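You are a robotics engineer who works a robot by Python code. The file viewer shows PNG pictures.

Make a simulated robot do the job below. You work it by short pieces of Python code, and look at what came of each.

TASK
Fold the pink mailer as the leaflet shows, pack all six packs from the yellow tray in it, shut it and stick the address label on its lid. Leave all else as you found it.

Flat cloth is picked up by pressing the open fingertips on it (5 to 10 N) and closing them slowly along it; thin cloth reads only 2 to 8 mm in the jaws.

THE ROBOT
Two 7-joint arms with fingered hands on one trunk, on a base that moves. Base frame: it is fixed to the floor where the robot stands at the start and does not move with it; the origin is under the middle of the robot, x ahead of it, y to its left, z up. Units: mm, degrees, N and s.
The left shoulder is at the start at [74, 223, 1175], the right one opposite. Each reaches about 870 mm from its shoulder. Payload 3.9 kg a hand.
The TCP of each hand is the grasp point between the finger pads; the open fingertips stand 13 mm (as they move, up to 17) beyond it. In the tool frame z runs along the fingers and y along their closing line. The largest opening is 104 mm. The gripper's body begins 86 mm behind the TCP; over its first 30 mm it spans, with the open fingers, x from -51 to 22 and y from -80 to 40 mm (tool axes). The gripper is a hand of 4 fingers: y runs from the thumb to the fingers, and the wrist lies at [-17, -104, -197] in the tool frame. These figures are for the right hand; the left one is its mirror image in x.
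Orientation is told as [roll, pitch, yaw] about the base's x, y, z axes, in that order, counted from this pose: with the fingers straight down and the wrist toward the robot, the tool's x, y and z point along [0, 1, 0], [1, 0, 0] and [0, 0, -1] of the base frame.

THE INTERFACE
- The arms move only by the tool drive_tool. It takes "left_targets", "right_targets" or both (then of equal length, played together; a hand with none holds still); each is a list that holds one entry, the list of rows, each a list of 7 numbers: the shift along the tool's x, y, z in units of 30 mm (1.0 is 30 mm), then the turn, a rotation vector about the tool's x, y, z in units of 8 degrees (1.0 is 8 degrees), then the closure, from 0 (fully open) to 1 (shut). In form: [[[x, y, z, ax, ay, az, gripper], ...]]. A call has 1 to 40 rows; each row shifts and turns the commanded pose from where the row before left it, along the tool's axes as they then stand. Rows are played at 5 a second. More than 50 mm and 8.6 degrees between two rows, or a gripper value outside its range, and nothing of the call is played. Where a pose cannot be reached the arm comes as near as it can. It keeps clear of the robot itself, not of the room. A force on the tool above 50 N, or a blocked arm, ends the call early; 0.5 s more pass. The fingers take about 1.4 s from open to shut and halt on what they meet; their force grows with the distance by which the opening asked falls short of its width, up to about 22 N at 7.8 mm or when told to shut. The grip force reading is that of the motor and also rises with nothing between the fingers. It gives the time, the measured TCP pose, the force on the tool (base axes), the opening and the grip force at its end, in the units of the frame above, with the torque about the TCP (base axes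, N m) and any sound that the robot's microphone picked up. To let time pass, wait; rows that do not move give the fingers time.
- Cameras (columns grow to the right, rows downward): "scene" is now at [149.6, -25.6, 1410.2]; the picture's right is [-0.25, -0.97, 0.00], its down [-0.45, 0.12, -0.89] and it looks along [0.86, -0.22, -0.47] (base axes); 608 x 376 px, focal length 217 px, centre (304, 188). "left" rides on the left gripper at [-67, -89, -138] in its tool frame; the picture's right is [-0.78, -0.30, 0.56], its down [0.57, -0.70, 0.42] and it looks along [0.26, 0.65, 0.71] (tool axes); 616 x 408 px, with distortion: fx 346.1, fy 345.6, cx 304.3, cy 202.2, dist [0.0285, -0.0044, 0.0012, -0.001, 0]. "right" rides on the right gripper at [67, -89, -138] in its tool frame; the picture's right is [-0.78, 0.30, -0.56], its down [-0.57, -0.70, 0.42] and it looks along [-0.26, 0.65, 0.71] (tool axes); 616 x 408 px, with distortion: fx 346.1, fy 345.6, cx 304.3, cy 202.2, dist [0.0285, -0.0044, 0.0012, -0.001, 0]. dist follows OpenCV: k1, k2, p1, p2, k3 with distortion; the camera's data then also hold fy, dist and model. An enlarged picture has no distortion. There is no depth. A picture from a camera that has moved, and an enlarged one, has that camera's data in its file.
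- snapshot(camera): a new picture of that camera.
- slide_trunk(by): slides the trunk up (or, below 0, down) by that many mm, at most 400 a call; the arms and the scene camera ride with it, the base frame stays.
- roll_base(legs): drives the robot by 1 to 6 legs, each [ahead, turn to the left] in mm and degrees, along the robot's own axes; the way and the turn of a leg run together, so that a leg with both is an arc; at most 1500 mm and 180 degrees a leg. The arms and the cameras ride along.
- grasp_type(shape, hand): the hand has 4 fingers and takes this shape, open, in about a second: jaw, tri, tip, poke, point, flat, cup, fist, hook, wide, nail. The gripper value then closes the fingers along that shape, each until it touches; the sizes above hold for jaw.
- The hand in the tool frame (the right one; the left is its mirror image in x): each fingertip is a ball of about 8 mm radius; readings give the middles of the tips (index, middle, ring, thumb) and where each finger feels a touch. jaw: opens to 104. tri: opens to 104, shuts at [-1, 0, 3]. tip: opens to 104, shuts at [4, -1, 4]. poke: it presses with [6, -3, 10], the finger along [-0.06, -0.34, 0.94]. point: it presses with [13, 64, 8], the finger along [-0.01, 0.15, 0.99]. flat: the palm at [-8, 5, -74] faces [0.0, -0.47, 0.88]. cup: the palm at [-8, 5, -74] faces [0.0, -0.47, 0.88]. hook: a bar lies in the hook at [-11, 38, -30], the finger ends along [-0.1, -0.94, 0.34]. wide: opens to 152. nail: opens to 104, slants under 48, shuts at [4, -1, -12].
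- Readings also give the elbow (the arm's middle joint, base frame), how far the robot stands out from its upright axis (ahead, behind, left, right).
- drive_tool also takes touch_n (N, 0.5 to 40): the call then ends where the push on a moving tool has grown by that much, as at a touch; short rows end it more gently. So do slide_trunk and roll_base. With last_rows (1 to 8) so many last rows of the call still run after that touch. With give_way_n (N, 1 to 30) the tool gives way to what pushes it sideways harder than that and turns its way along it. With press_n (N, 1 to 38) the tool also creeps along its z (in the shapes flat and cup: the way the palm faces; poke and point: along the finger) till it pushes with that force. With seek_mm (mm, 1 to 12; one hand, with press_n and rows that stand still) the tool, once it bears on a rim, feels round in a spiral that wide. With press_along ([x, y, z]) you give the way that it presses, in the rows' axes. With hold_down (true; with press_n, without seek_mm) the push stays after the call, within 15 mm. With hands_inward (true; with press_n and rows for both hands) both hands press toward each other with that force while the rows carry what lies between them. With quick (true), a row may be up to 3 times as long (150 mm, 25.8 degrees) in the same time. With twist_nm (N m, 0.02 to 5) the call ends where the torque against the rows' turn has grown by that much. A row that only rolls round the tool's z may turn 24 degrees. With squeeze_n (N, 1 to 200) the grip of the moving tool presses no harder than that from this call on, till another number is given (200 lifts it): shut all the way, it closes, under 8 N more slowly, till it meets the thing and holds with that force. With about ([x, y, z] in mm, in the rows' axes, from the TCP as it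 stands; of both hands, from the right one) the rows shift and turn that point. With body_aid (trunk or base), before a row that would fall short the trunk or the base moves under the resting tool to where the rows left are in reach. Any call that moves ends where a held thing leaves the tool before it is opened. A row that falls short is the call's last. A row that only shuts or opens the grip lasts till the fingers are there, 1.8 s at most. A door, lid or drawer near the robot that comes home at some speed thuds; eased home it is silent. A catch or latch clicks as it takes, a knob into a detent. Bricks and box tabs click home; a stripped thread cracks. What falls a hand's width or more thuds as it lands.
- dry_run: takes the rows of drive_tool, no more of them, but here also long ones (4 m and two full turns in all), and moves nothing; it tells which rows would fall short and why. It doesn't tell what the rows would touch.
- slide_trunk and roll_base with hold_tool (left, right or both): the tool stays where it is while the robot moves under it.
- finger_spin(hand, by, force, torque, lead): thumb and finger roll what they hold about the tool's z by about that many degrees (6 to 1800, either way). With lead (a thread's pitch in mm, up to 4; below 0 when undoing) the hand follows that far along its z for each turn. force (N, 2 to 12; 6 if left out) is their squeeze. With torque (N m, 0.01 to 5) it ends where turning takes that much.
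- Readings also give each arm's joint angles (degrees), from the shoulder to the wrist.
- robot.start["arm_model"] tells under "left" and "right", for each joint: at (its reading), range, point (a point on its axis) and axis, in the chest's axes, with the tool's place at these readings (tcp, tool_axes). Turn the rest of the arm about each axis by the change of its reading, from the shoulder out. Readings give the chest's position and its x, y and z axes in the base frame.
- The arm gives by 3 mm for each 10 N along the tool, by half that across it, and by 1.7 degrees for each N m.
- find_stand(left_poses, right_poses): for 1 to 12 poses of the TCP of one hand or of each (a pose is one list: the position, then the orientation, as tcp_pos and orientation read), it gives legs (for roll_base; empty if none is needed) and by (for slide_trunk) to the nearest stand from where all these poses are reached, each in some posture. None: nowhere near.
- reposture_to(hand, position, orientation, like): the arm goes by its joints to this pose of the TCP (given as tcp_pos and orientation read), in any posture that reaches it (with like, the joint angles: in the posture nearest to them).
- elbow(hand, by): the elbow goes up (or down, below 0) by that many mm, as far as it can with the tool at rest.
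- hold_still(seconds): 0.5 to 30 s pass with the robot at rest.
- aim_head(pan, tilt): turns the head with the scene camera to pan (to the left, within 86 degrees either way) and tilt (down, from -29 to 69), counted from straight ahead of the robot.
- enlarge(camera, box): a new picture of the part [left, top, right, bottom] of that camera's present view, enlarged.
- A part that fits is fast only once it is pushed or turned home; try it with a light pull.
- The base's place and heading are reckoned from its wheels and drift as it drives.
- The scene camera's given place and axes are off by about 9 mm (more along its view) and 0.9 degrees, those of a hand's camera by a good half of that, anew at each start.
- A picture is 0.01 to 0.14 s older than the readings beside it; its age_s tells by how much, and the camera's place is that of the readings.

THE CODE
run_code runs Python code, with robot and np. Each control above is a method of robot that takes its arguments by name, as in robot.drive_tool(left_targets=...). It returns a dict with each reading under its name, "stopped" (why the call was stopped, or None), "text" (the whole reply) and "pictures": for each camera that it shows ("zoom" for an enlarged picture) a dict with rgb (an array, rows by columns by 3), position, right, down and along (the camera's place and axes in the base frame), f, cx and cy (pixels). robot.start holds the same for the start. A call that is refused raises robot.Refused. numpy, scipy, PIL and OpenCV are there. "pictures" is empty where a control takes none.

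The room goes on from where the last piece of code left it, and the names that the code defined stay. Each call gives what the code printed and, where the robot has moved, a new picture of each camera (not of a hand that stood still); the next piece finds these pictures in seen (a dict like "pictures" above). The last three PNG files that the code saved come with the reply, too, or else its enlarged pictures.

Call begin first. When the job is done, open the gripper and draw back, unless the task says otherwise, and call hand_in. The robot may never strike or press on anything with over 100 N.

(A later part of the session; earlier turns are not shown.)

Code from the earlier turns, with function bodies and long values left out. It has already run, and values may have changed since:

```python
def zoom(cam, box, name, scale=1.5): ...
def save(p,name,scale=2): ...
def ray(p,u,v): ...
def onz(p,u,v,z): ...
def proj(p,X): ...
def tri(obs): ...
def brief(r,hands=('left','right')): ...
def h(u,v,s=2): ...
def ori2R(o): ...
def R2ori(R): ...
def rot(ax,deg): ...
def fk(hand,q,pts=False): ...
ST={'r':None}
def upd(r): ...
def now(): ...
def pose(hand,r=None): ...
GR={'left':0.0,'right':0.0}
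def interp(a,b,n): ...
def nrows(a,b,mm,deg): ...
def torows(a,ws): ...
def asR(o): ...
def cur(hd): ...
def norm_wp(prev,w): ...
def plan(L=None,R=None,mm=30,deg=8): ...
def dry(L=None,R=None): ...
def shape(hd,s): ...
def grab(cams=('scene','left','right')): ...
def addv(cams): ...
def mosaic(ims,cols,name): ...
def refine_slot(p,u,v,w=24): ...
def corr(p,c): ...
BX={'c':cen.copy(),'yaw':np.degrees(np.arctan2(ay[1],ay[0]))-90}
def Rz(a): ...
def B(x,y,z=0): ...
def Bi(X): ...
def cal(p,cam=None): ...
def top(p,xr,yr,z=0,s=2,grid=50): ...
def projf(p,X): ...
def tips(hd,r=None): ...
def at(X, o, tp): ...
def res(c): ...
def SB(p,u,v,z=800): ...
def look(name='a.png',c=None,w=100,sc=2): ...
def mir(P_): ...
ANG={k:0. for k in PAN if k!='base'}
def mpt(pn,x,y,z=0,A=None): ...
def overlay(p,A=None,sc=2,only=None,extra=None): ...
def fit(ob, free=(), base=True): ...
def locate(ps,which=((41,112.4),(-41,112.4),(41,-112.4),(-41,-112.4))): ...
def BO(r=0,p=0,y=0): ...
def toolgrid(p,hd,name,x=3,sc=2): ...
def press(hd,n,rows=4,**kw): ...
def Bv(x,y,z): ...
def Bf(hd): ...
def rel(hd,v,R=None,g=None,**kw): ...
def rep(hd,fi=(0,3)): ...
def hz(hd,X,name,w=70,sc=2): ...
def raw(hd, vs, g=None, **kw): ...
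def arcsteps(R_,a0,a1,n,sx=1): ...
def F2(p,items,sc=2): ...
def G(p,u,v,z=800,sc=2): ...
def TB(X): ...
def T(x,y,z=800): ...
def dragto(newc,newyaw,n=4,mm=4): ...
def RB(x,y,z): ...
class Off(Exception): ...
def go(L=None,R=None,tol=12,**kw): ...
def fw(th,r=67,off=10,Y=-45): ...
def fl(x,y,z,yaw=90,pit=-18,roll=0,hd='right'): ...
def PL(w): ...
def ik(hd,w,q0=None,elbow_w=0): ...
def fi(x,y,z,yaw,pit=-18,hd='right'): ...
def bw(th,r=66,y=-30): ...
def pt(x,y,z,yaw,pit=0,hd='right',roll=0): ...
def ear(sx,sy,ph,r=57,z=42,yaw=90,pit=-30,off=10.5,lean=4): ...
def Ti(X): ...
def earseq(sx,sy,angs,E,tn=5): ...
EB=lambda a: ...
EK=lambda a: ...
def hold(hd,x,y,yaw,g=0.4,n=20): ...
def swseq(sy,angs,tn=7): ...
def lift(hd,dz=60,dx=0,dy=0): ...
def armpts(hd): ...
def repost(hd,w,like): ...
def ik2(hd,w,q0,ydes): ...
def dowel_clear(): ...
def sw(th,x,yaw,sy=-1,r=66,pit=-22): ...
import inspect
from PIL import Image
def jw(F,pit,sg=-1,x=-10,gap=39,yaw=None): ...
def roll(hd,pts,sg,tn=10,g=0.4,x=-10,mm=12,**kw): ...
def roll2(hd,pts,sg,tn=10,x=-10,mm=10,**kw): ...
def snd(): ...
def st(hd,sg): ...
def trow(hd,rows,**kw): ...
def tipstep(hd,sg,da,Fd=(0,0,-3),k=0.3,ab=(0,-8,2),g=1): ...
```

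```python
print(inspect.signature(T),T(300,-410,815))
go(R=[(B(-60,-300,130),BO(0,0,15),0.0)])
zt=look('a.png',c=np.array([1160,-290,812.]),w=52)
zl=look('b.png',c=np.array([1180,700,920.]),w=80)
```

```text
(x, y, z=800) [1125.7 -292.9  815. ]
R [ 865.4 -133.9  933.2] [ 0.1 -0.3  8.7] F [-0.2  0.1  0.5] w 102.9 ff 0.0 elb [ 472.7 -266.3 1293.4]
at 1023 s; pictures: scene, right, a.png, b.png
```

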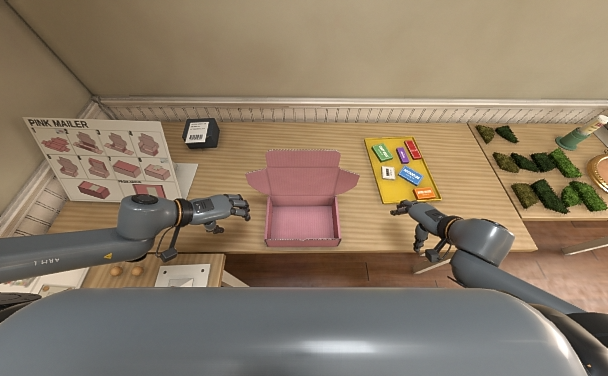

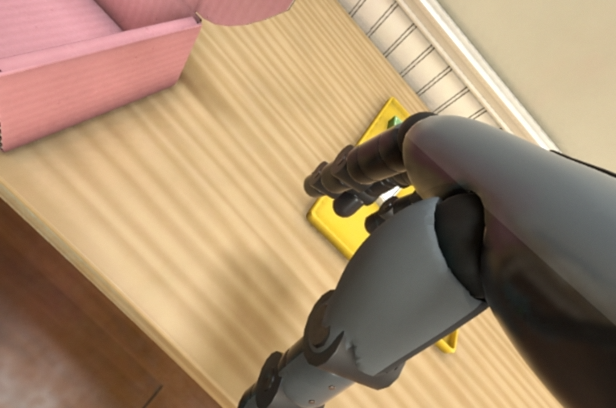

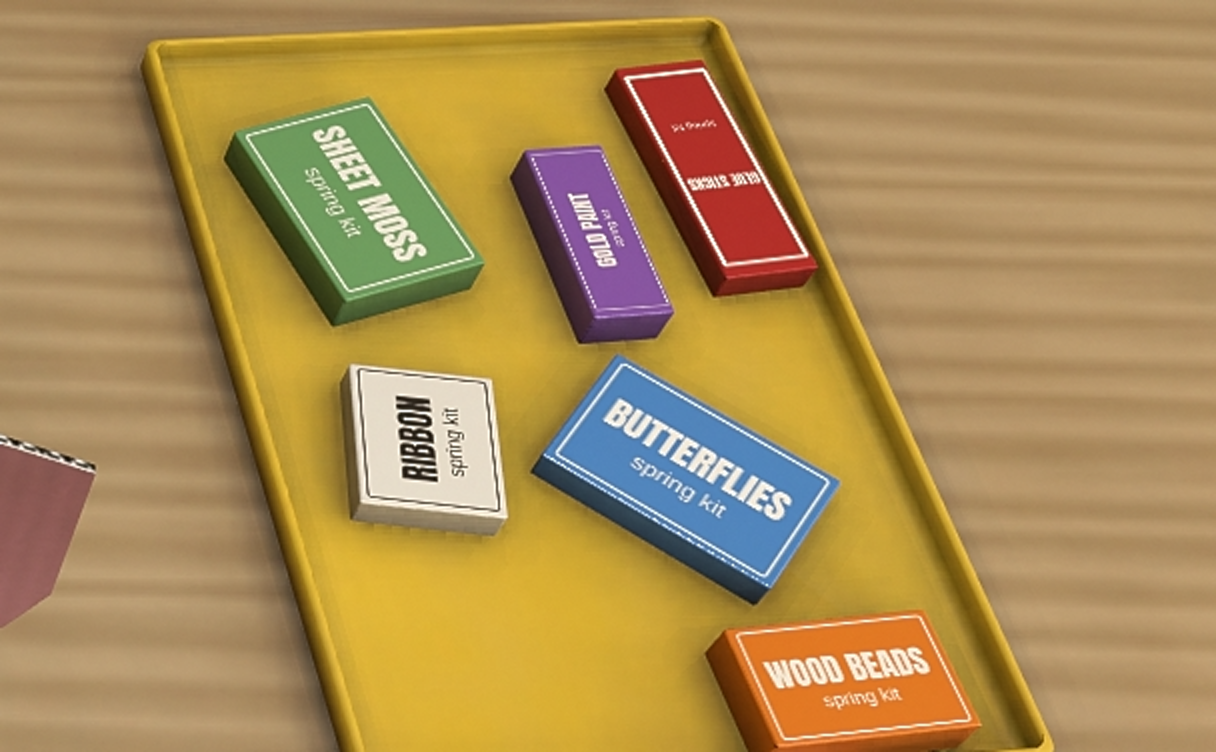

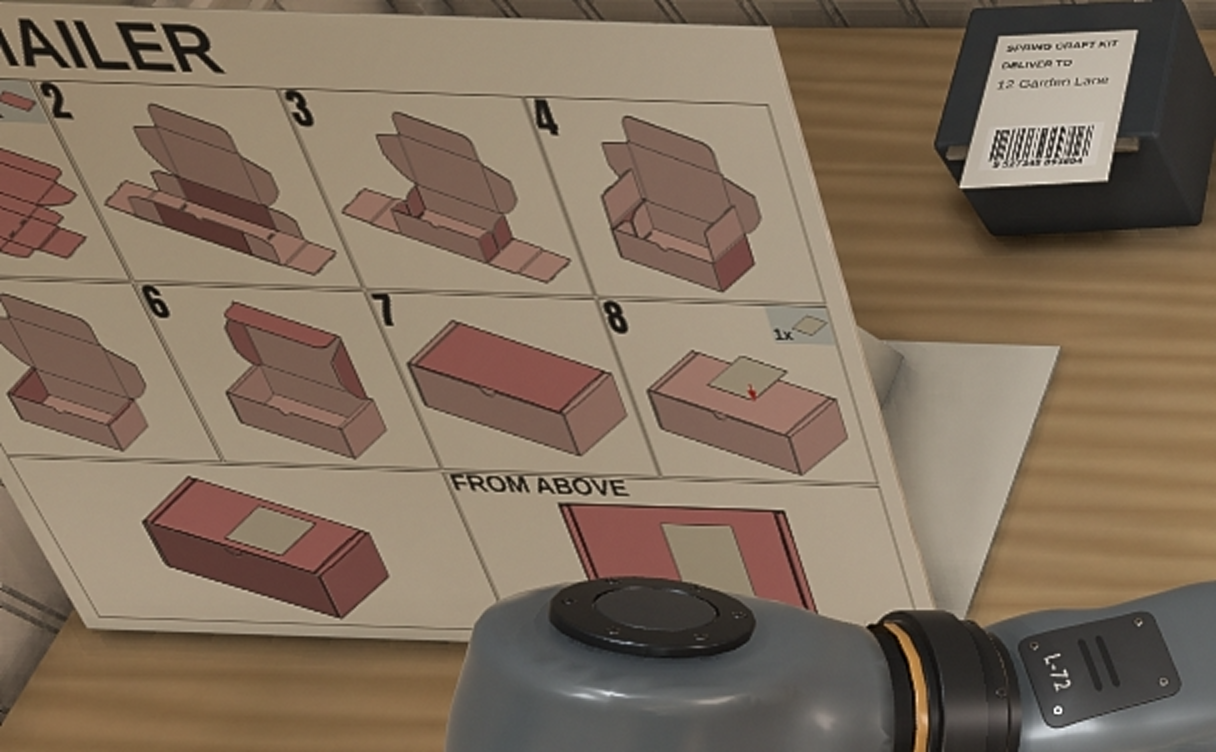

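```python
from scipy.optimize import least_squares
def projz(p,X):
    X=np.atleast_2d(X)-np.array(p['position'])
    d=X@np.array(p['along'])
    return np.c_[p['cx']+p['f']*(X@np.array(p['right']))/d, p['cy']+p['f']*(X@np.array(p['down']))/d]
def cub(q,z0):
    cx,cy,yw,L,W,H=q
    c=np.array([[L/2,W/2],[L/2,-W/2],[-L/2,-W/2],[-L/2,W/2]])@Rz(yw)[:2,:2].T+[cx,cy]
    return np.c_[c,np.full(4,z0+H)],np.c_[c,np.full(4,z0)]
def fitpack(p,top_,bot,z0=802.5):
    P=np.array([G(p,u,v,z0+18) for u,v in top_])
    e=P[0]-P[3]
    q0=[*P.mean(0)[:2],np.degrees(np.arctan2(e[1],e[0])),np.linalg.norm(e),np.linalg.norm(P[0]-P[1]),18]
    def f(q):
        t,b=cub(q,z0)
        r=[np.array([np.array(projf(p,x)).ravel()[:2] for x in t])*2-np.array(top_)]
        for i,uv in bot: r.append((np.array(projf(p,b[i])).ravel()[:2]*2-np.array(uv))[None])
        return np.vstack(r).ravel()
    s=least_squares(f,q0); return s.x,np.abs(s.fun).max()
PK={}
obs={'green':([(234,132),(370,97),(484,262),(345,303)],[(3,(334,326)),(2,(473,286)),(0,(224,159))]),
'purple':([(525,150),(599,145),(674,312),(595,318)],[(3,(582,344)),(2,(656,339)),(0,(511,180))]),
'red':([(615,68),(702,60),(817,267),(727,277)],[(3,(715,297)),(2,(805,287)),(0,(605,89))]),
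'white':([(349,364),(493,377),(508,517),(356,502)],[(3,(350,520)),(2,(497,536)),(0,(340,385))]),
'blue':([(617,355),(840,481),(770,588),(543,452)],[(2,(755,604)),(3,(531,470))]),
'orange':([(724,631),(921,610),(980,726),(778,750)],[(0,(705,654))])}
for k,(t,b) in obs.items():
    PK[k],e=fitpack(zt,t,b); print(k,np.round(PK[k],1),round(e,1),'T',np.round(Ti(np.r_[PK[k][:2],800]),0))
for uv in [(152,42),(718,18),(1048,745),(345,750)]: print(np.round(G(zt,*uv,812),1))
```

```text
green [1250.9 -222.8   12.3   84.6   58.    13.8] 1.9 T [ 418. -328.    0.]
purple [1225.3 -305.6   -0.6   79.3   28.6   15.4] 2.2 T [ 400. -413.    0.]
red [1254.6 -363.7    2.4  104.    35.3   10.9] 1.1 T [ 435. -468.    0.]
white [1142.9 -215.2  -13.6   59.5   50.6   11.5] 3.4 T [ 309. -331.    0.]
blue [1122.2 -303.9  -46.7   56.7   84.7   10.8] 1.0 T [ 298. -421.    0.]
orange [1032.9 -322.7    1.    44.8   69.3   14.5] 0.6 T [ 211. -449.    0.]
[1339.1 -168.8  812. ]
[1329.6 -394.7  812. ]
[1004.7 -380.8  812. ]
[1027.2 -150.5  812. ]
at 1023 s; pictures: none, as the robot has not moved
```

```python
ANG.update(oL=90,rL=90,iL=90,eFL=90,eKL=90)
p=look('a.png',w=100)
o=overlay(p); Image.fromarray(o).save('o.png')
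print(mpt('lid',302.5,0),mpt('tuck',373,0),mpt('wR',245,-107.5),mpt('wR',245,-174))
def wing(th,sg,r=48,s=245,off=9.5):
    C=mpt('lid',s,sg*107.5); t=np.radians(th)
    a=np.radians(ANG['K']+ANG['lid']); nin=np.array([-np.sin(a),0,np.cos(a)]); ey=np.array([0,sg,0.])
    w=np.cos(t)*ey+np.sin(t)*nin; n=-np.cos(t)*nin+np.sin(t)*ey
    return C+r*w+off*n
def wpose(th,sg,r=48,off=9.5,pit=-20):
    X=wing(th,sg,r,off=off); yw=np.interp(th,[0,135],[100,45])
    return pt(*X,-sg*yw,pit,'right' if sg<0 else 'left')
for th in (0,45,90,130):
    print(th,np.round(wing(th,-1),1),ik('right',wpose(th,-1))[:2])
print(ik('left',(B(90,-45,236),BO(0,0,0))))
```

```text
[ 88.9   0.  225.7] [ 93.   0. 296.] [  85.6 -107.5  168.3] [  85.6 -174.   168.3]
0 [  95.1 -155.5  167.7] (array([ 40.3,  56.6, -64.4,  57.7, -39.2,  76.8,  62.5]), np.float64(0.010737340541599754))
45 [  58.4 -148.2  169.8] (array([ 20.9,  72. , -54.8,  86.7, -35. ,  51.9,  70.7]), np.float64(0.007267583562416127))
90 [  37.7 -117.   171. ] (array([-15.1,  51. ,  -9.8, 123.5,  87. , -48.9, -53.2]), np.float64(0.009485428594607844))
130 [ 42.8 -83.9 170.7] (array([ -8.1,  72.3, -43.2, 128.6,  15.8, -10.8,  27.3]), np.float64(0.0037791952350765055))
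(array([ 45.5,  23.8, -68.2, 112.8,  14.1, -96.5,  83.2]), np.float64(0.005354026979265212), array([ 299.5,  284.8, -179.1]), array([ 383.7,  -45.8, -105.7]))
at 1023 s; pictures: a.png, o.png
```

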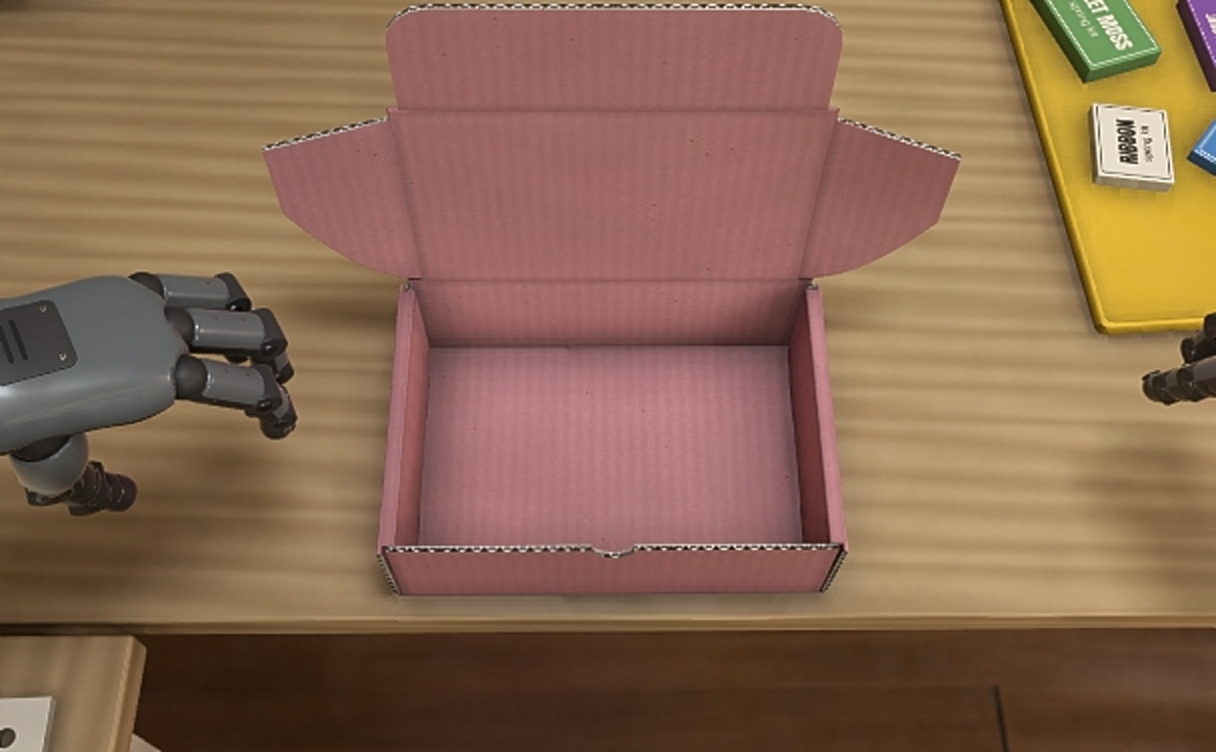

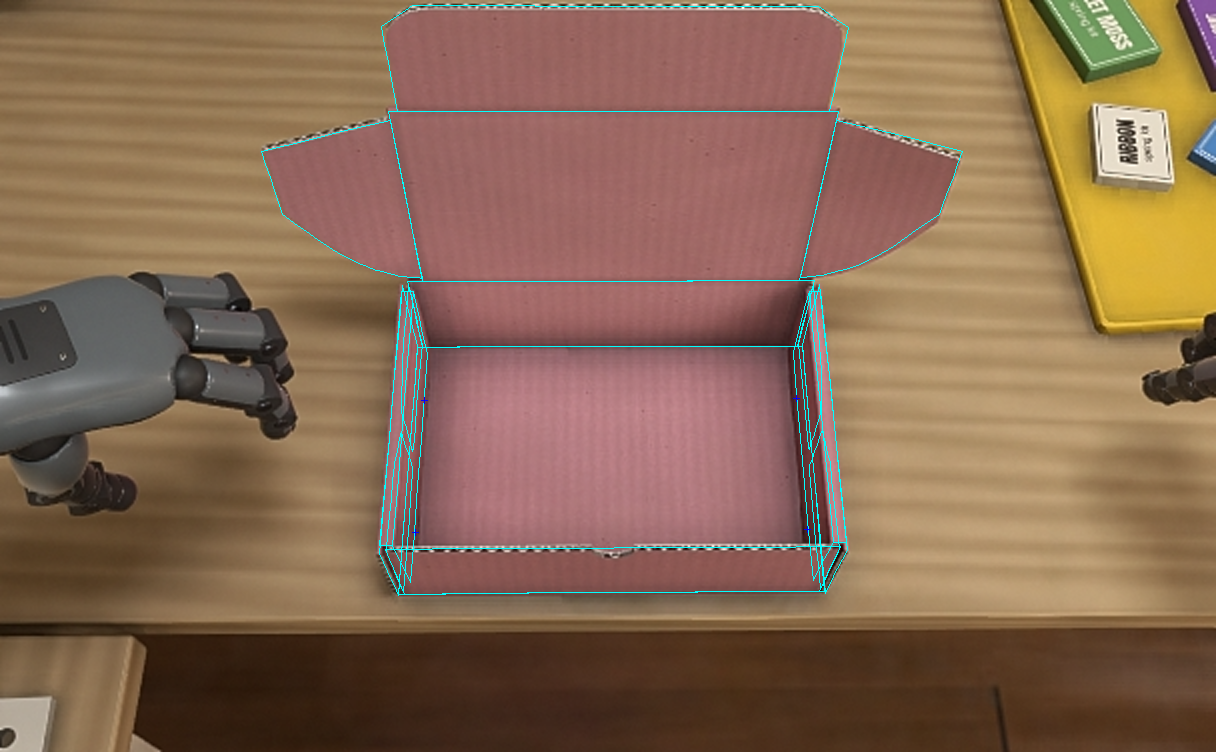

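```python
r=upd(robot.slide_trunk(by=45)); brief(ST['r']); print(ST['r']['chest position'])
LP=[(B(20,215,245),BO(0,0,-15),0.3),(B(90,215,248),BO(0,0,0),0.3),(B(90,100,248),BO(0,0,0),0.3),(B(90,-45,248),BO(0,0,0),0.3),(B(90,-45,240),BO(0,0,0),0.3)]
dry(L=LP)
RP=[(*pt(40,-260,180,70,-20),0),(*pt(110,-215,168,100,-20),0),(*wpose(-8,-1),0)]+[(*wpose(t,-1),0) for t in (15,45,70,90,110,130)]
dry(R=RP)
```

```text
L [929.9 360.8 996.8] [  0.1  -9.9 -65.8] F [-0.2  0.   0.3] w 60.4 ff 0.1 elb [ 728.8  719.  1382.4]
R [ 867.  -132.7  976.9] [ 0.1 -0.1  8.7] F [-0.4  0.2  0.8] w 102.9 ff 0.0 elb [ 478.5 -265.2 1342.7]
[566.7, 220.2, 1381.9]
every row is in reach
left fingertips at the last pose, as now bent (base frame): [[1079.0, 92.0, 1040.0], [1082.0, 112.0, 1040.0], [1083.0, 134.0, 1043.0], [1003.0, 110.0, 1041.0]]
every row is in reach
right fingertips at the last pose, as now bent (base frame): [[987.0, 67.0, 968.0], [1004.0, 52.0, 968.0], [1019.0, 33.0, 971.0], [912.0, -15.0, 930.0]]
at 1024 s; pictures: scene, right, left
```

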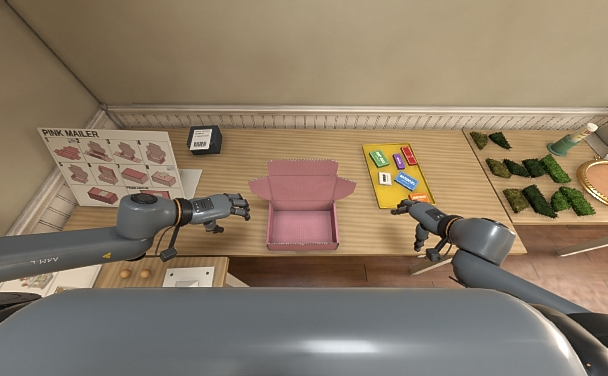

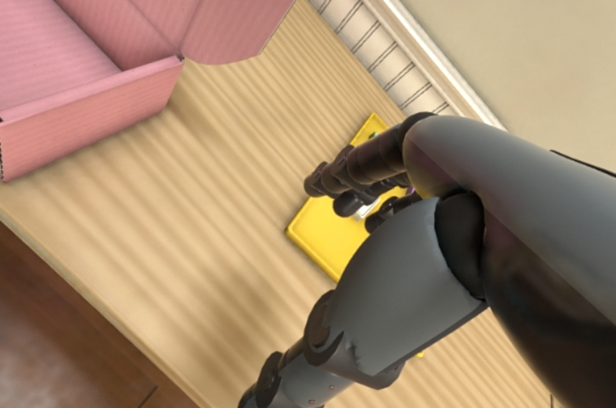

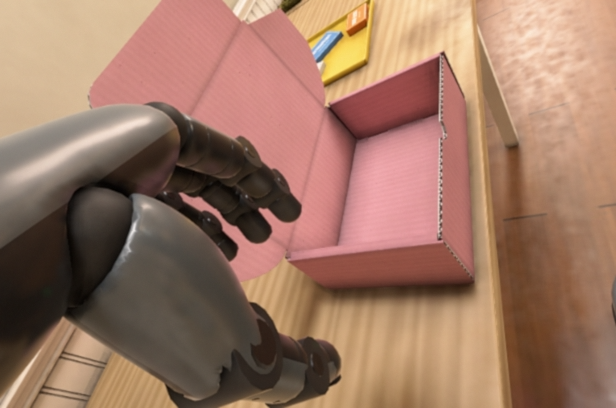

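```python
go(L=LP[:2])
go(L=LP[2:],touch_n=3)
shape('right','point'); GR['right']=0
go(R=RP[:2]); go(R=RP[2:3],touch_n=3)
rep('right',(0,)); print(ST['r']['right_joint angles'],ST['r']['left_joint angles'])
p=look('a.png',c=B(50,-60,150),w=100)
```

```text
L [1069.5  364.1 1049.8] [-0.1  0.1 -5.9] F [-0.3 -0.3  0.1] w 71.3 ff 0.1 elb [ 804.3  684.4 1346.8]
L [1041.2  106.9 1043.5] [ 0.   0.1 -5.9] F [-0.5 -0.6 -0.1] w 71.3 ff 0.0 elb [ 919.3  479.4 1244.6]
  off left [-2.   1.9  1.5] 0.1
R [1064.3 -124.5  949. ] [  0.2 -20.1  94.6] F [-1.1 -0.3  0.7] w 0.0 ff 0.1 elb [ 805.1 -196.7 1260.7]
R [1058.   -63.4  947. ] [  0.1 -20.   93.9] F [-0.2 -0.2  0. ] w 0.0 ff 0.0 elb [ 788.3 -211.7 1268.7]
r tips [array([  98.6, -154.9,  166.7])] F [-0.2 -0.2  0. ] touch None 
[45.9, 51.9, -81.1, 48.7, -26.5, 74.5, 53.3] [53.5, 29.1, -80.1, 111.3, 19.1, -88.5, 94.6]
at 1046 s; pictures: scene, right, left, a.png
```

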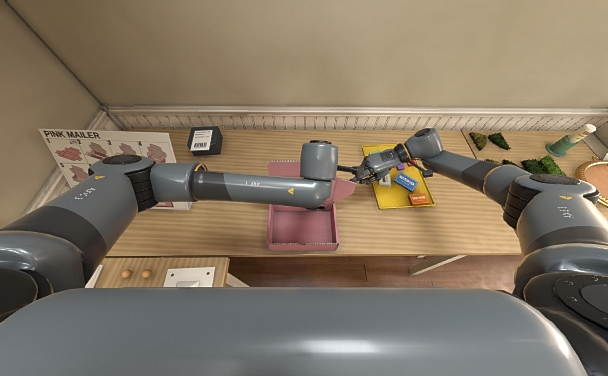

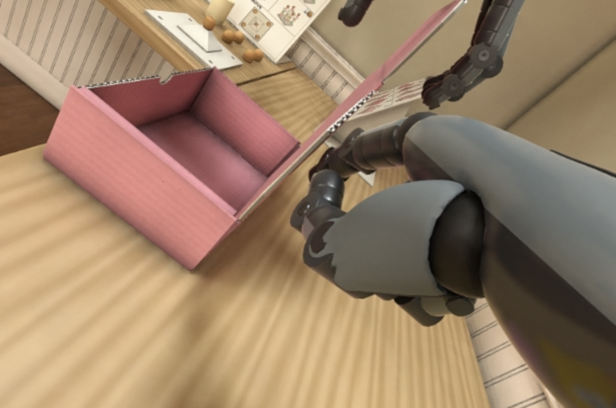

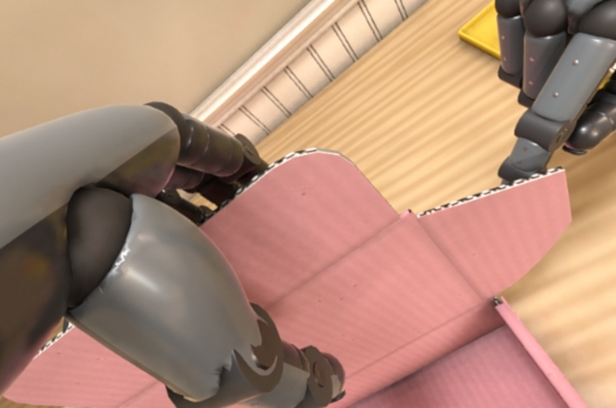

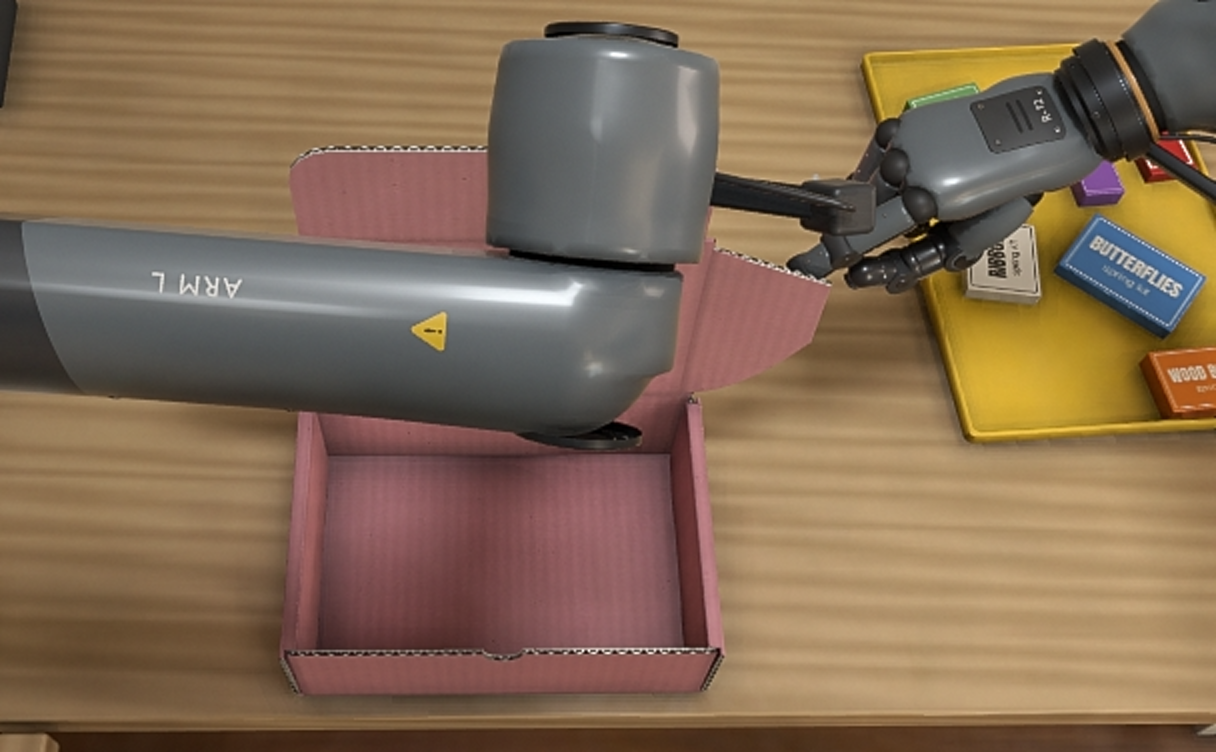

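```python
trow('left',[[0,0,0,0,0,0,g] for g in (0.5,0.7,0.8,0.88,0.95,1,1,1)],squeeze_n=200); GR['left']=1; brief(ST['r'],('left',))
for i in range(4):
    raw('left',[(0,0,-1.2),(0,0,0),(0,0,0)]); print(np.round(Bf('left'),1))
    if Bf('left')[2]>5: break
def sweep(ths,sg,tn=8,**kw):
    hd='right' if sg<0 else 'left'; oh='left' if sg<0 else 'right'
    for th in ths:
        go(**{hd[0].upper():[(*wpose(th,sg,**kw),0)]},touch_n=tn,mm=10,quiet=True)
        print(th,np.round(Bi(tips(hd)[0]),1),'F',np.round(Bf(hd),1),'Fo',np.round(Bf(oh),1),ST['r'].get(hd+'_touch'),ST['r']['stopped'],ST['r'][hd+'_joint angles'][4:])
        if ST['r']['stopped']: break
sweep([10,25,40,55,70,90],-1)
hz('left',B(55,-115,170),'b.png',w=130)
```

```text
L [1041.7  106.6 1043.6] [-0.1  0.1 -6. ] F [ 0.  -0.4 -0.3] w 3.1 ff 22.2 elb [ 919.1  479.8 1242.3]
  > left_touch: [[-7.9, 3.2, 3.5], [10.9, 1.5, 3.5], [30.6, 0.8, 0.6], [0.1, 0.3, 1.7]]
[0.  1.8 2.4]
[-0.3  0.9  3.8]
[-0.6  2.1  5.5]
10 [  88.1 -155.8  168.2] F [ 1.7 -0.6 -0.1] Fo [-0.3  1.6  7. ] [[21.2, 61.8, -14.9], None, None, None] None [-25.9, 67.5, 55.2]
25 [  75.8 -155.7  168.2] F [ 1.8 -0.1 -0.8] Fo [-0.7  0.8  5.5] [[18.1, 67.0, 2.6], None, None, None] None [-24.6, 59.5, 57.4]
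40 [  61.1 -152.3  168.9] F [ 2.8 -1.1  0.5] Fo [-1.  -0.3  5.7] [[18.1, 69.4, 4.4], None, None, None] None [-22.9, 51.3, 58.2]
55 [  52.4 -143.8  169.7] F [ 0.6 -0.7 -0.8] Fo [-0.   0.4  4.5] [[17.0, 67.2, 6.9], None, None, None] None [-20.6, 42.1, 58.7]
70 [  42.8 -133.8  172. ] F [ 1.9 -2.7  0.3] Fo [-0.6  1.   5.5] [[18.5, 69.9, 4.9], None, None, None] None [-18.3, 33.1, 58.4]
90 [  37.4 -116.6  170.6] F [ 0.5 -2.1 -1.1] Fo [0.  0.9 4.6] [[18.4, 69.7, 5.9], None, None, None] None [-14.7, 20.8, 56.4]
at 1061 s; pictures: scene, right, left, b.png
```

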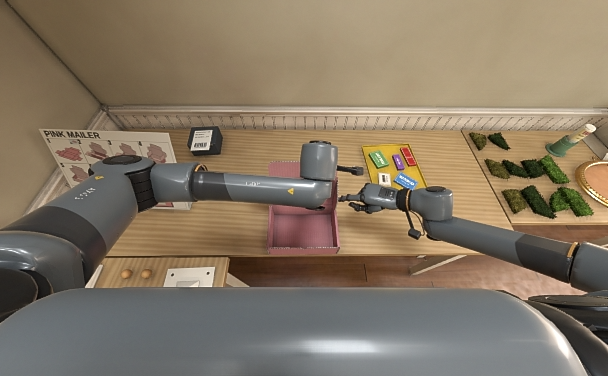

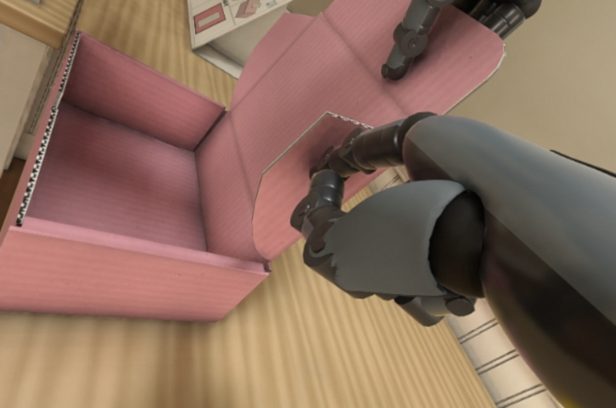

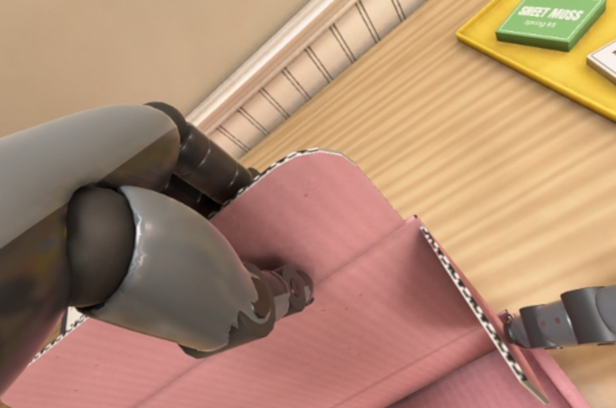

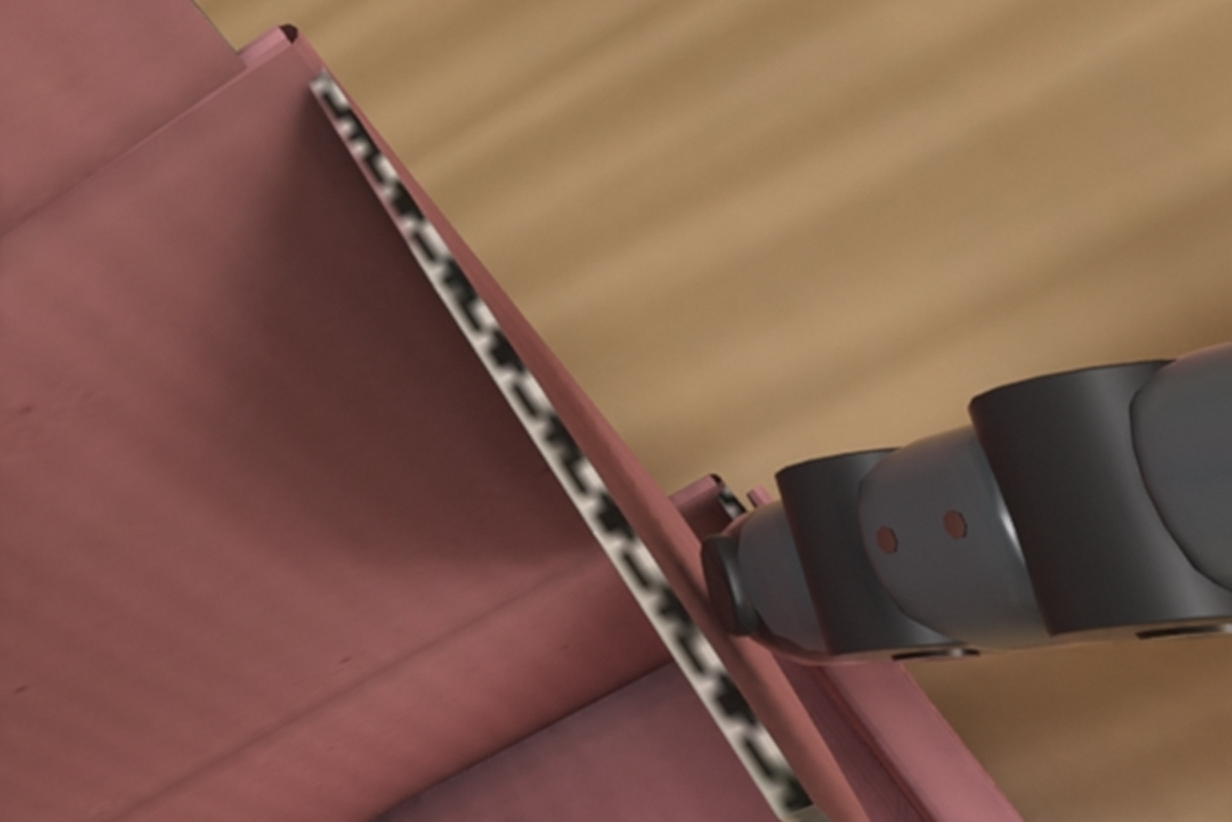

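```python
sweep([102,114,125],-1)
z1=hz('left',B(55,-100,190),'a.png',w=130)
sweep([110,95,78],-1)
z2=hz('left',B(55,-100,190),'b.png',w=130)
```

```text
102 [  35.7 -106.1  172.4] F [-0.3 -1.6 -0.5] Fo [0.2 1.  4. ] [[18.8, 67.9, 6.1], None, None, None] None [-13.7, 13.6, 55.7]
114 [ 39.5 -97.  171. ] F [-0.7 -1.3  0.7] Fo [0.7 0.1 3.7] [[18.4, 68.2, 6.6], None, None, None] None [-13.5, 6.4, 54.5]
125 [ 40.6 -88.9 169.6] F [-0.2 -2.7  0.9] Fo [-0.9  0.8  4.2] [[13.0, 70.1, 6.0], None, None, None] None [-14.2, 0.3, 54.5]
110 [ 37.4 -98.4 171.8] F [ 0.  -1.3 -1. ] Fo [1.4 3.  2.9] [[18.4, 71.0, 5.4], None, None, None] None [-13.0, 8.4, 54.9]
95 [  38.  -114.4  172.1] F [-1.  -0.4 -0.2] Fo [0.8 1.  3.1] [[17.5, 69.1, 6.1], None, None, None] None [-13.3, 18.0, 55.1]
78 [  38.5 -126.2  171. ] F [-0.5 -0.6  0.2] Fo [-0.1  1.2  3.4] None None [-16.2, 27.7, 57.5]
at 1067 s; pictures: scene, right, a.png, b.png
```

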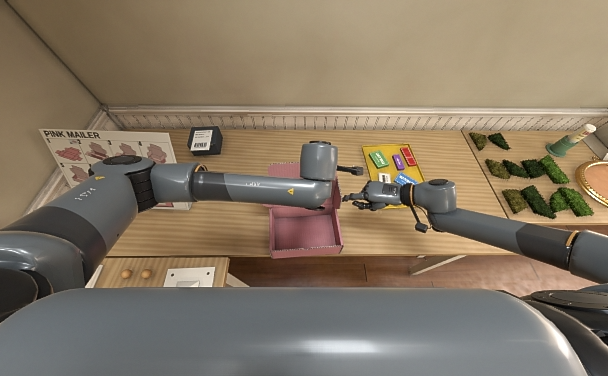

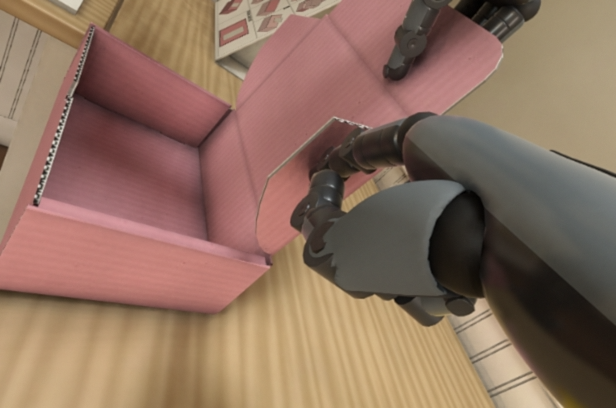

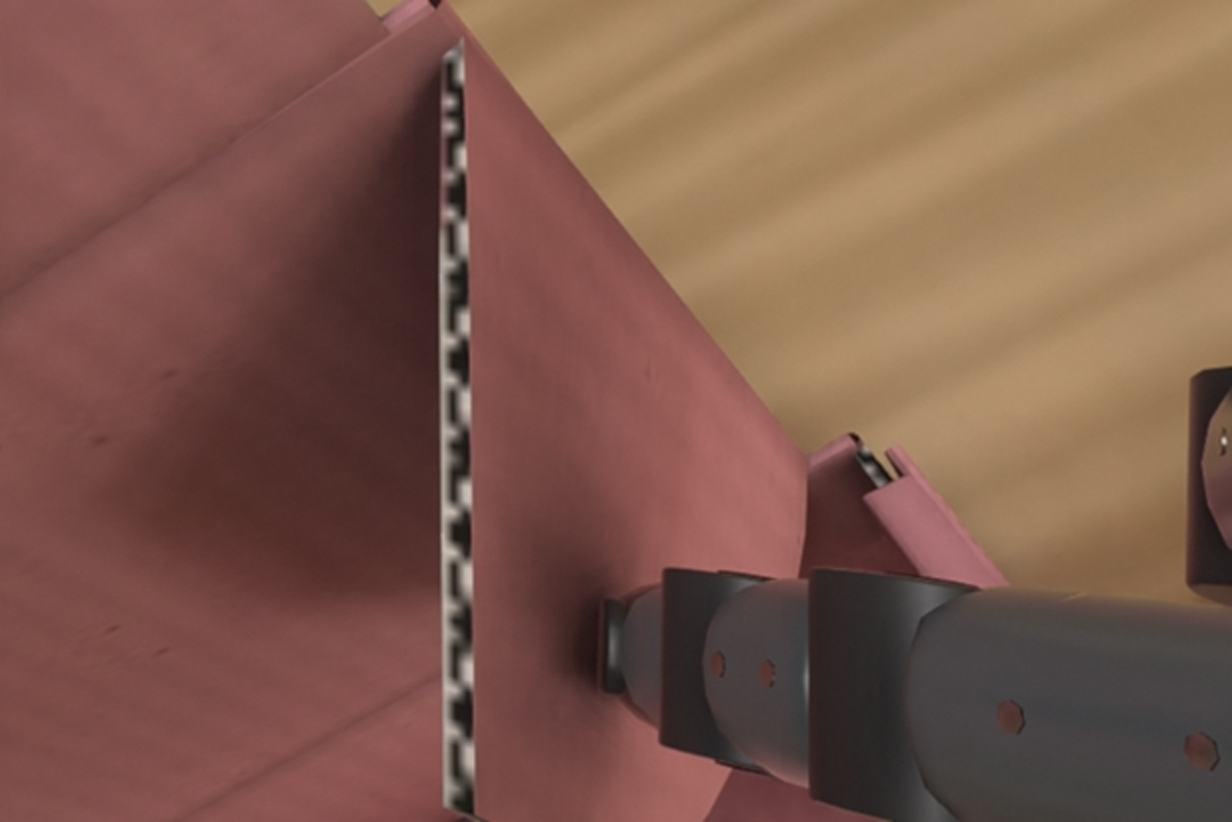

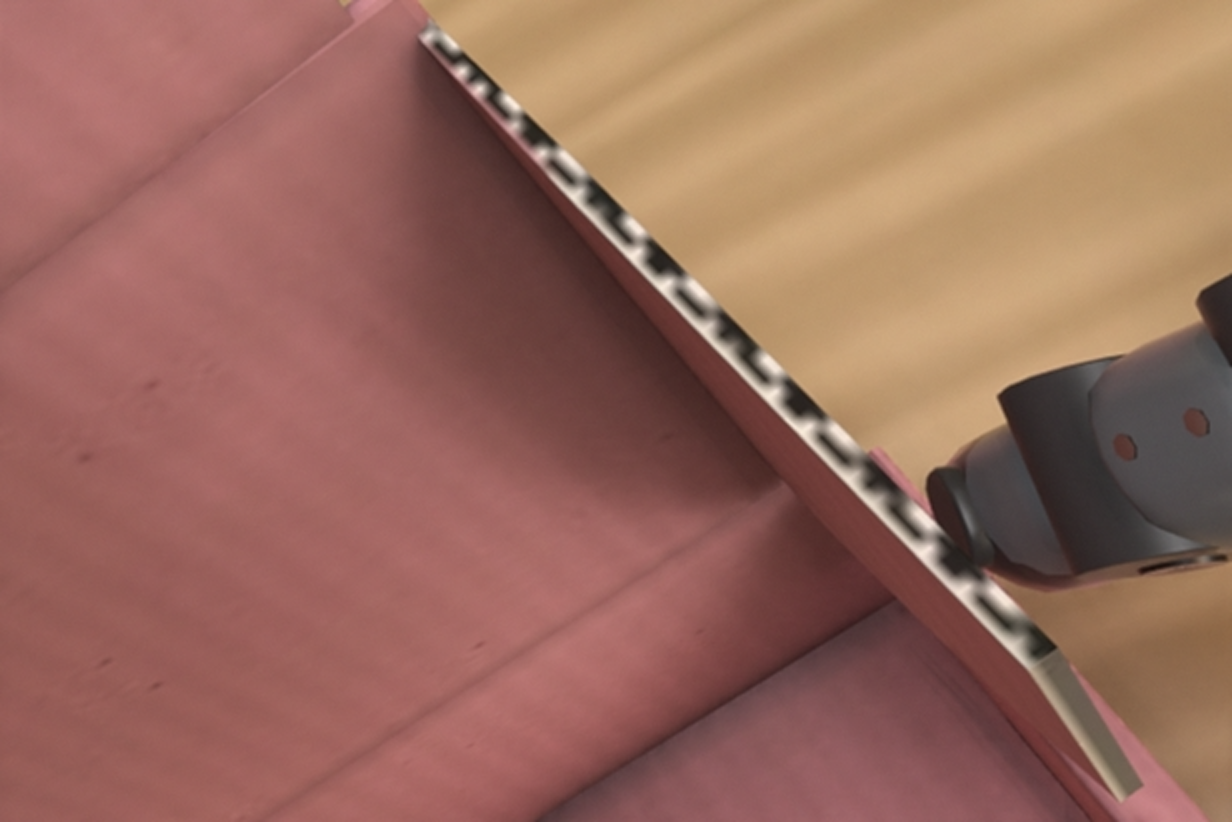

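```python
raw('left',[(0,0,1.5),(0,0,0),(0,0,0)]); print(np.round(Bf('left'),1))
p=look('a.png',c=B(20,-20,100),w=90)
pl=cal(grab(('left',))['left']); save(pl,'b.png')
```

```text
[-0.5  1.   0.8]
at 1068 s; pictures: scene, a.png, b.png
```

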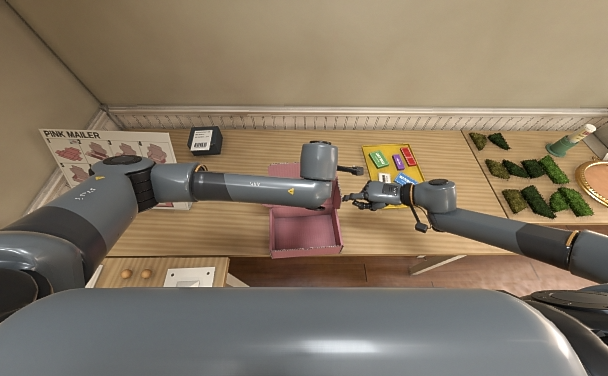

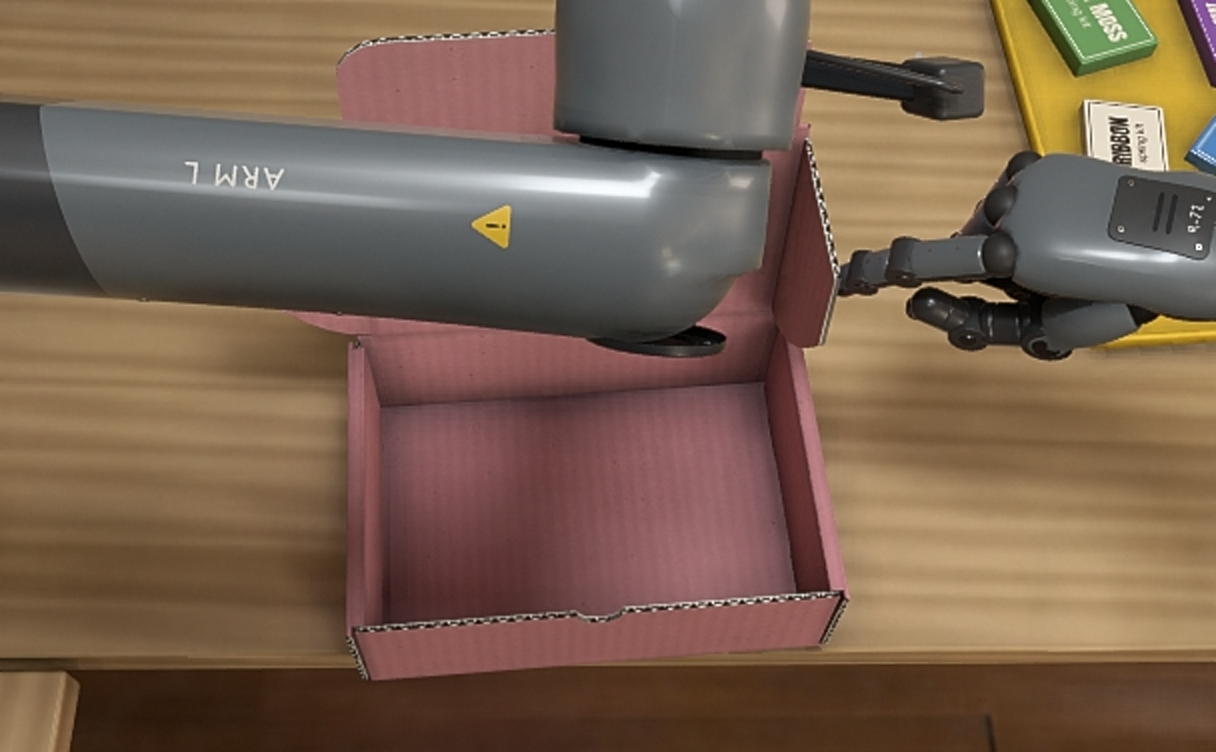

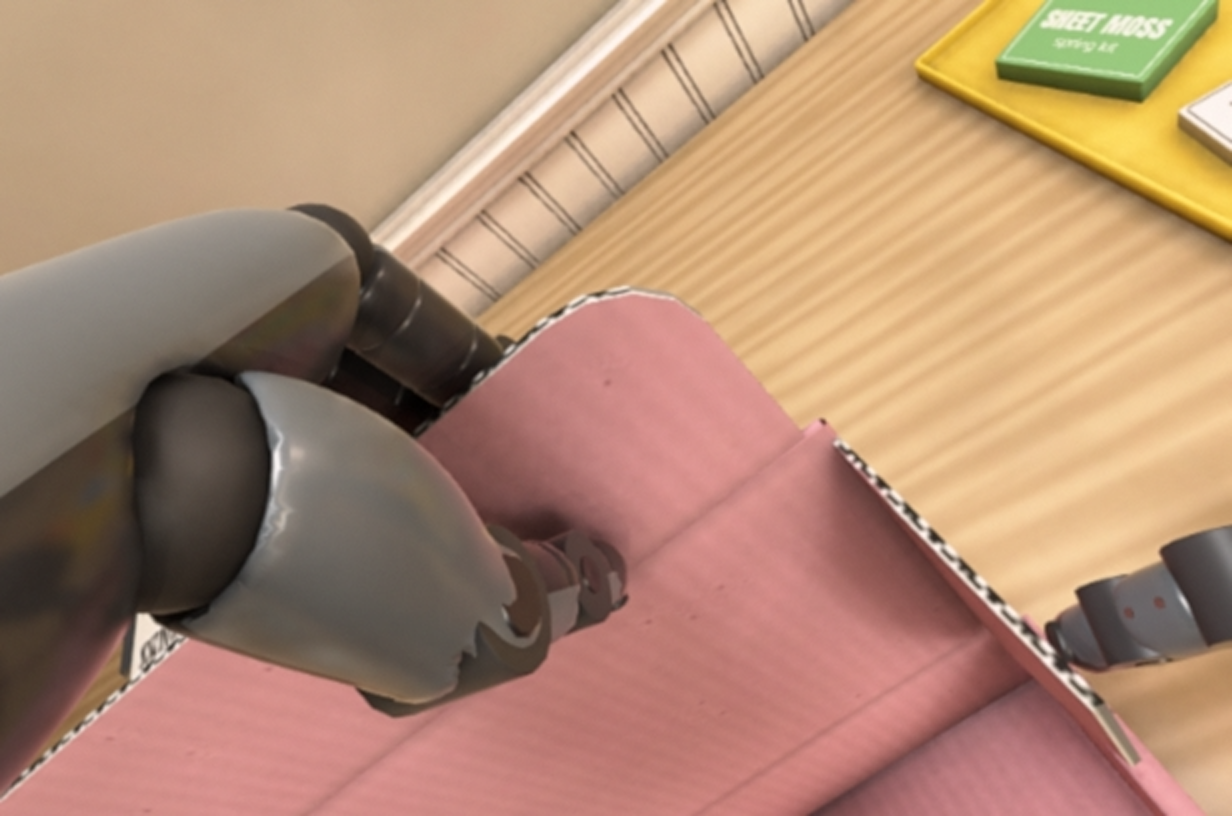

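```python
ANG['wR']=80
ob=F2(p,[((355,629),'F',(-152,116)),((839,593),'F',(-152,-116)),((372,680),'base',(-76.5,118)),((822,643),'base',(-76.5,-118)),
((358,337),'K',(152.5,116)),((382,407),'base',(75,111)),((764,382),'base',(75,-111)),((808,125),'lid',(302.5,-107.5)),((837,277),'wR',(272,-174)),((823,344),'wR',(218,-174))])
ob+=F2(pl,[((823,422),'lid',(302.5,-107.5)),((1097,707),'wR',(272,-174)),((1137,761),'wR',(218,-174))])
fit(ob,free=['F','K','lid','wR'])
print(BX,Ti(BX['c']),Bi(pose('left')[0]),mpt('lid',302.5,-45))
Image.fromarray(overlay(p)).save('o.png')
```

```text
fit: shift [-19.9  -5.9   4.2] {'F': 94.0, 'K': 83.8, 'lid': -0.5, 'wR': 86.0} res [ 1.3  0.5 -0.1 -0.5 -0.8 -0.  -0.7  0.2 -0.9 -0.9 -0.8  0.7  0.5 -0.4  0.3 -0.5 -0.   1.5 -1.2  0.5 -1.9 -2.8  1.5  0.4 -0.2  0.6]
{'c': array([938.4, 153. , 802. ]), 'yaw': np.float64(-1.7328709316195487)} [69.1 15.   2. ] [104.8 -44.5 240. ] [102.1 -45.  224.5]
at 1068 s; pictures: o.png
```

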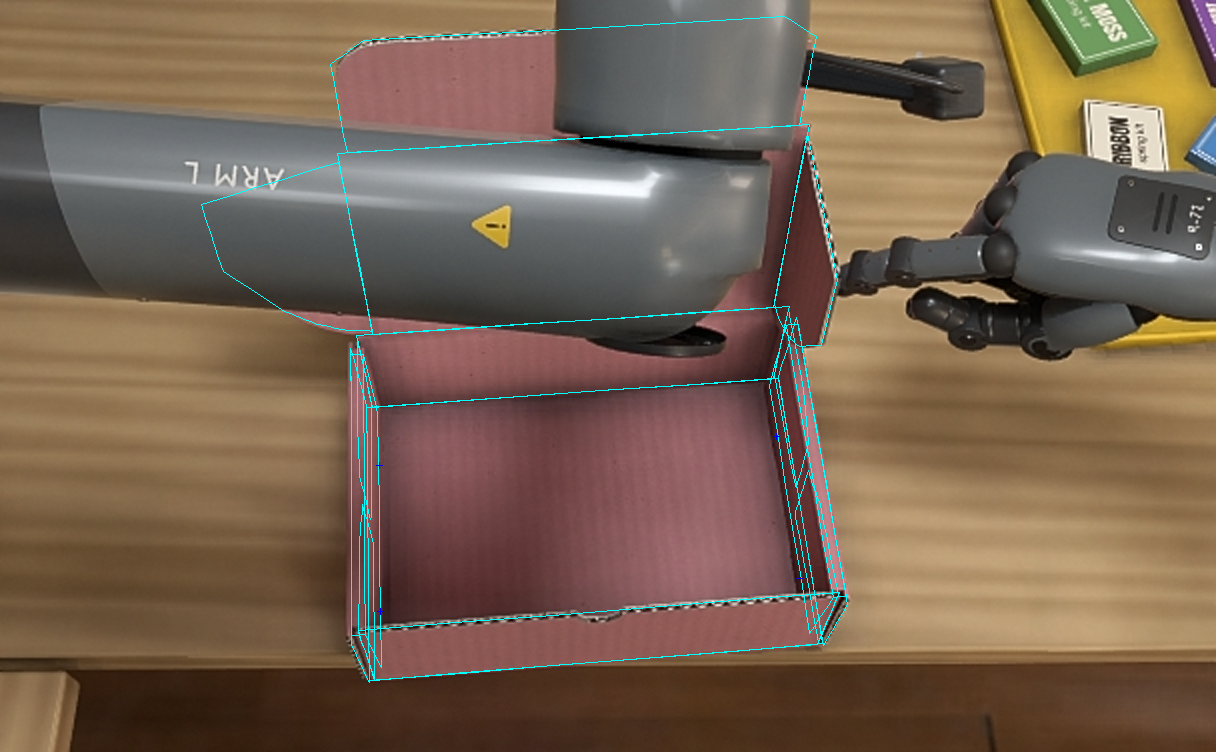

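```python
rel('right',(0,-40,0))
raw('left',[(0,0,1.5),(0,0,1.5),(0,0,1),(0,0,0)]); print(np.round(Bf('left'),1))
raw('left',[(3,0.7,0)]*8+[(0,0,0)]); print(np.round(Bf('left'),1))
trow('left',[[0,0,0,0,0,1.5/8,1]]*3+[[0,0,0,0,0,0,1]])
raw('left',[(0,0,-1.5),(0,0,-1.5),(-3,0,0),(-3,0,0),(0,0,0),(0,0,0)]); print(np.round(Bf('left'),1))
p=look('a.png',c=B(20,-20,100),w=90)
pl=cal(grab(('left',))['left']); save(pl,'b.png')
```

```text
R [967.8 -68.6 952.4] [  0.2 -19.9  62.3] F [0.6 0.1 0. ] w 0.0 ff 0.0 elb [ 639.5 -289.3 1313.9]
  > left_touch: [[-8.2, 3.2, 2.2], [10.8, 1.3, 2.1], [30.1, 1.4, -0.4], [-0.1, -0.2, 2.4]]
[-0.2 -0.1  0.2]
[-0.4 -0.3  0.8]
[ 0.9 -1.6  3. ]
at 1074 s; pictures: scene, right, left, a.png, b.png
```

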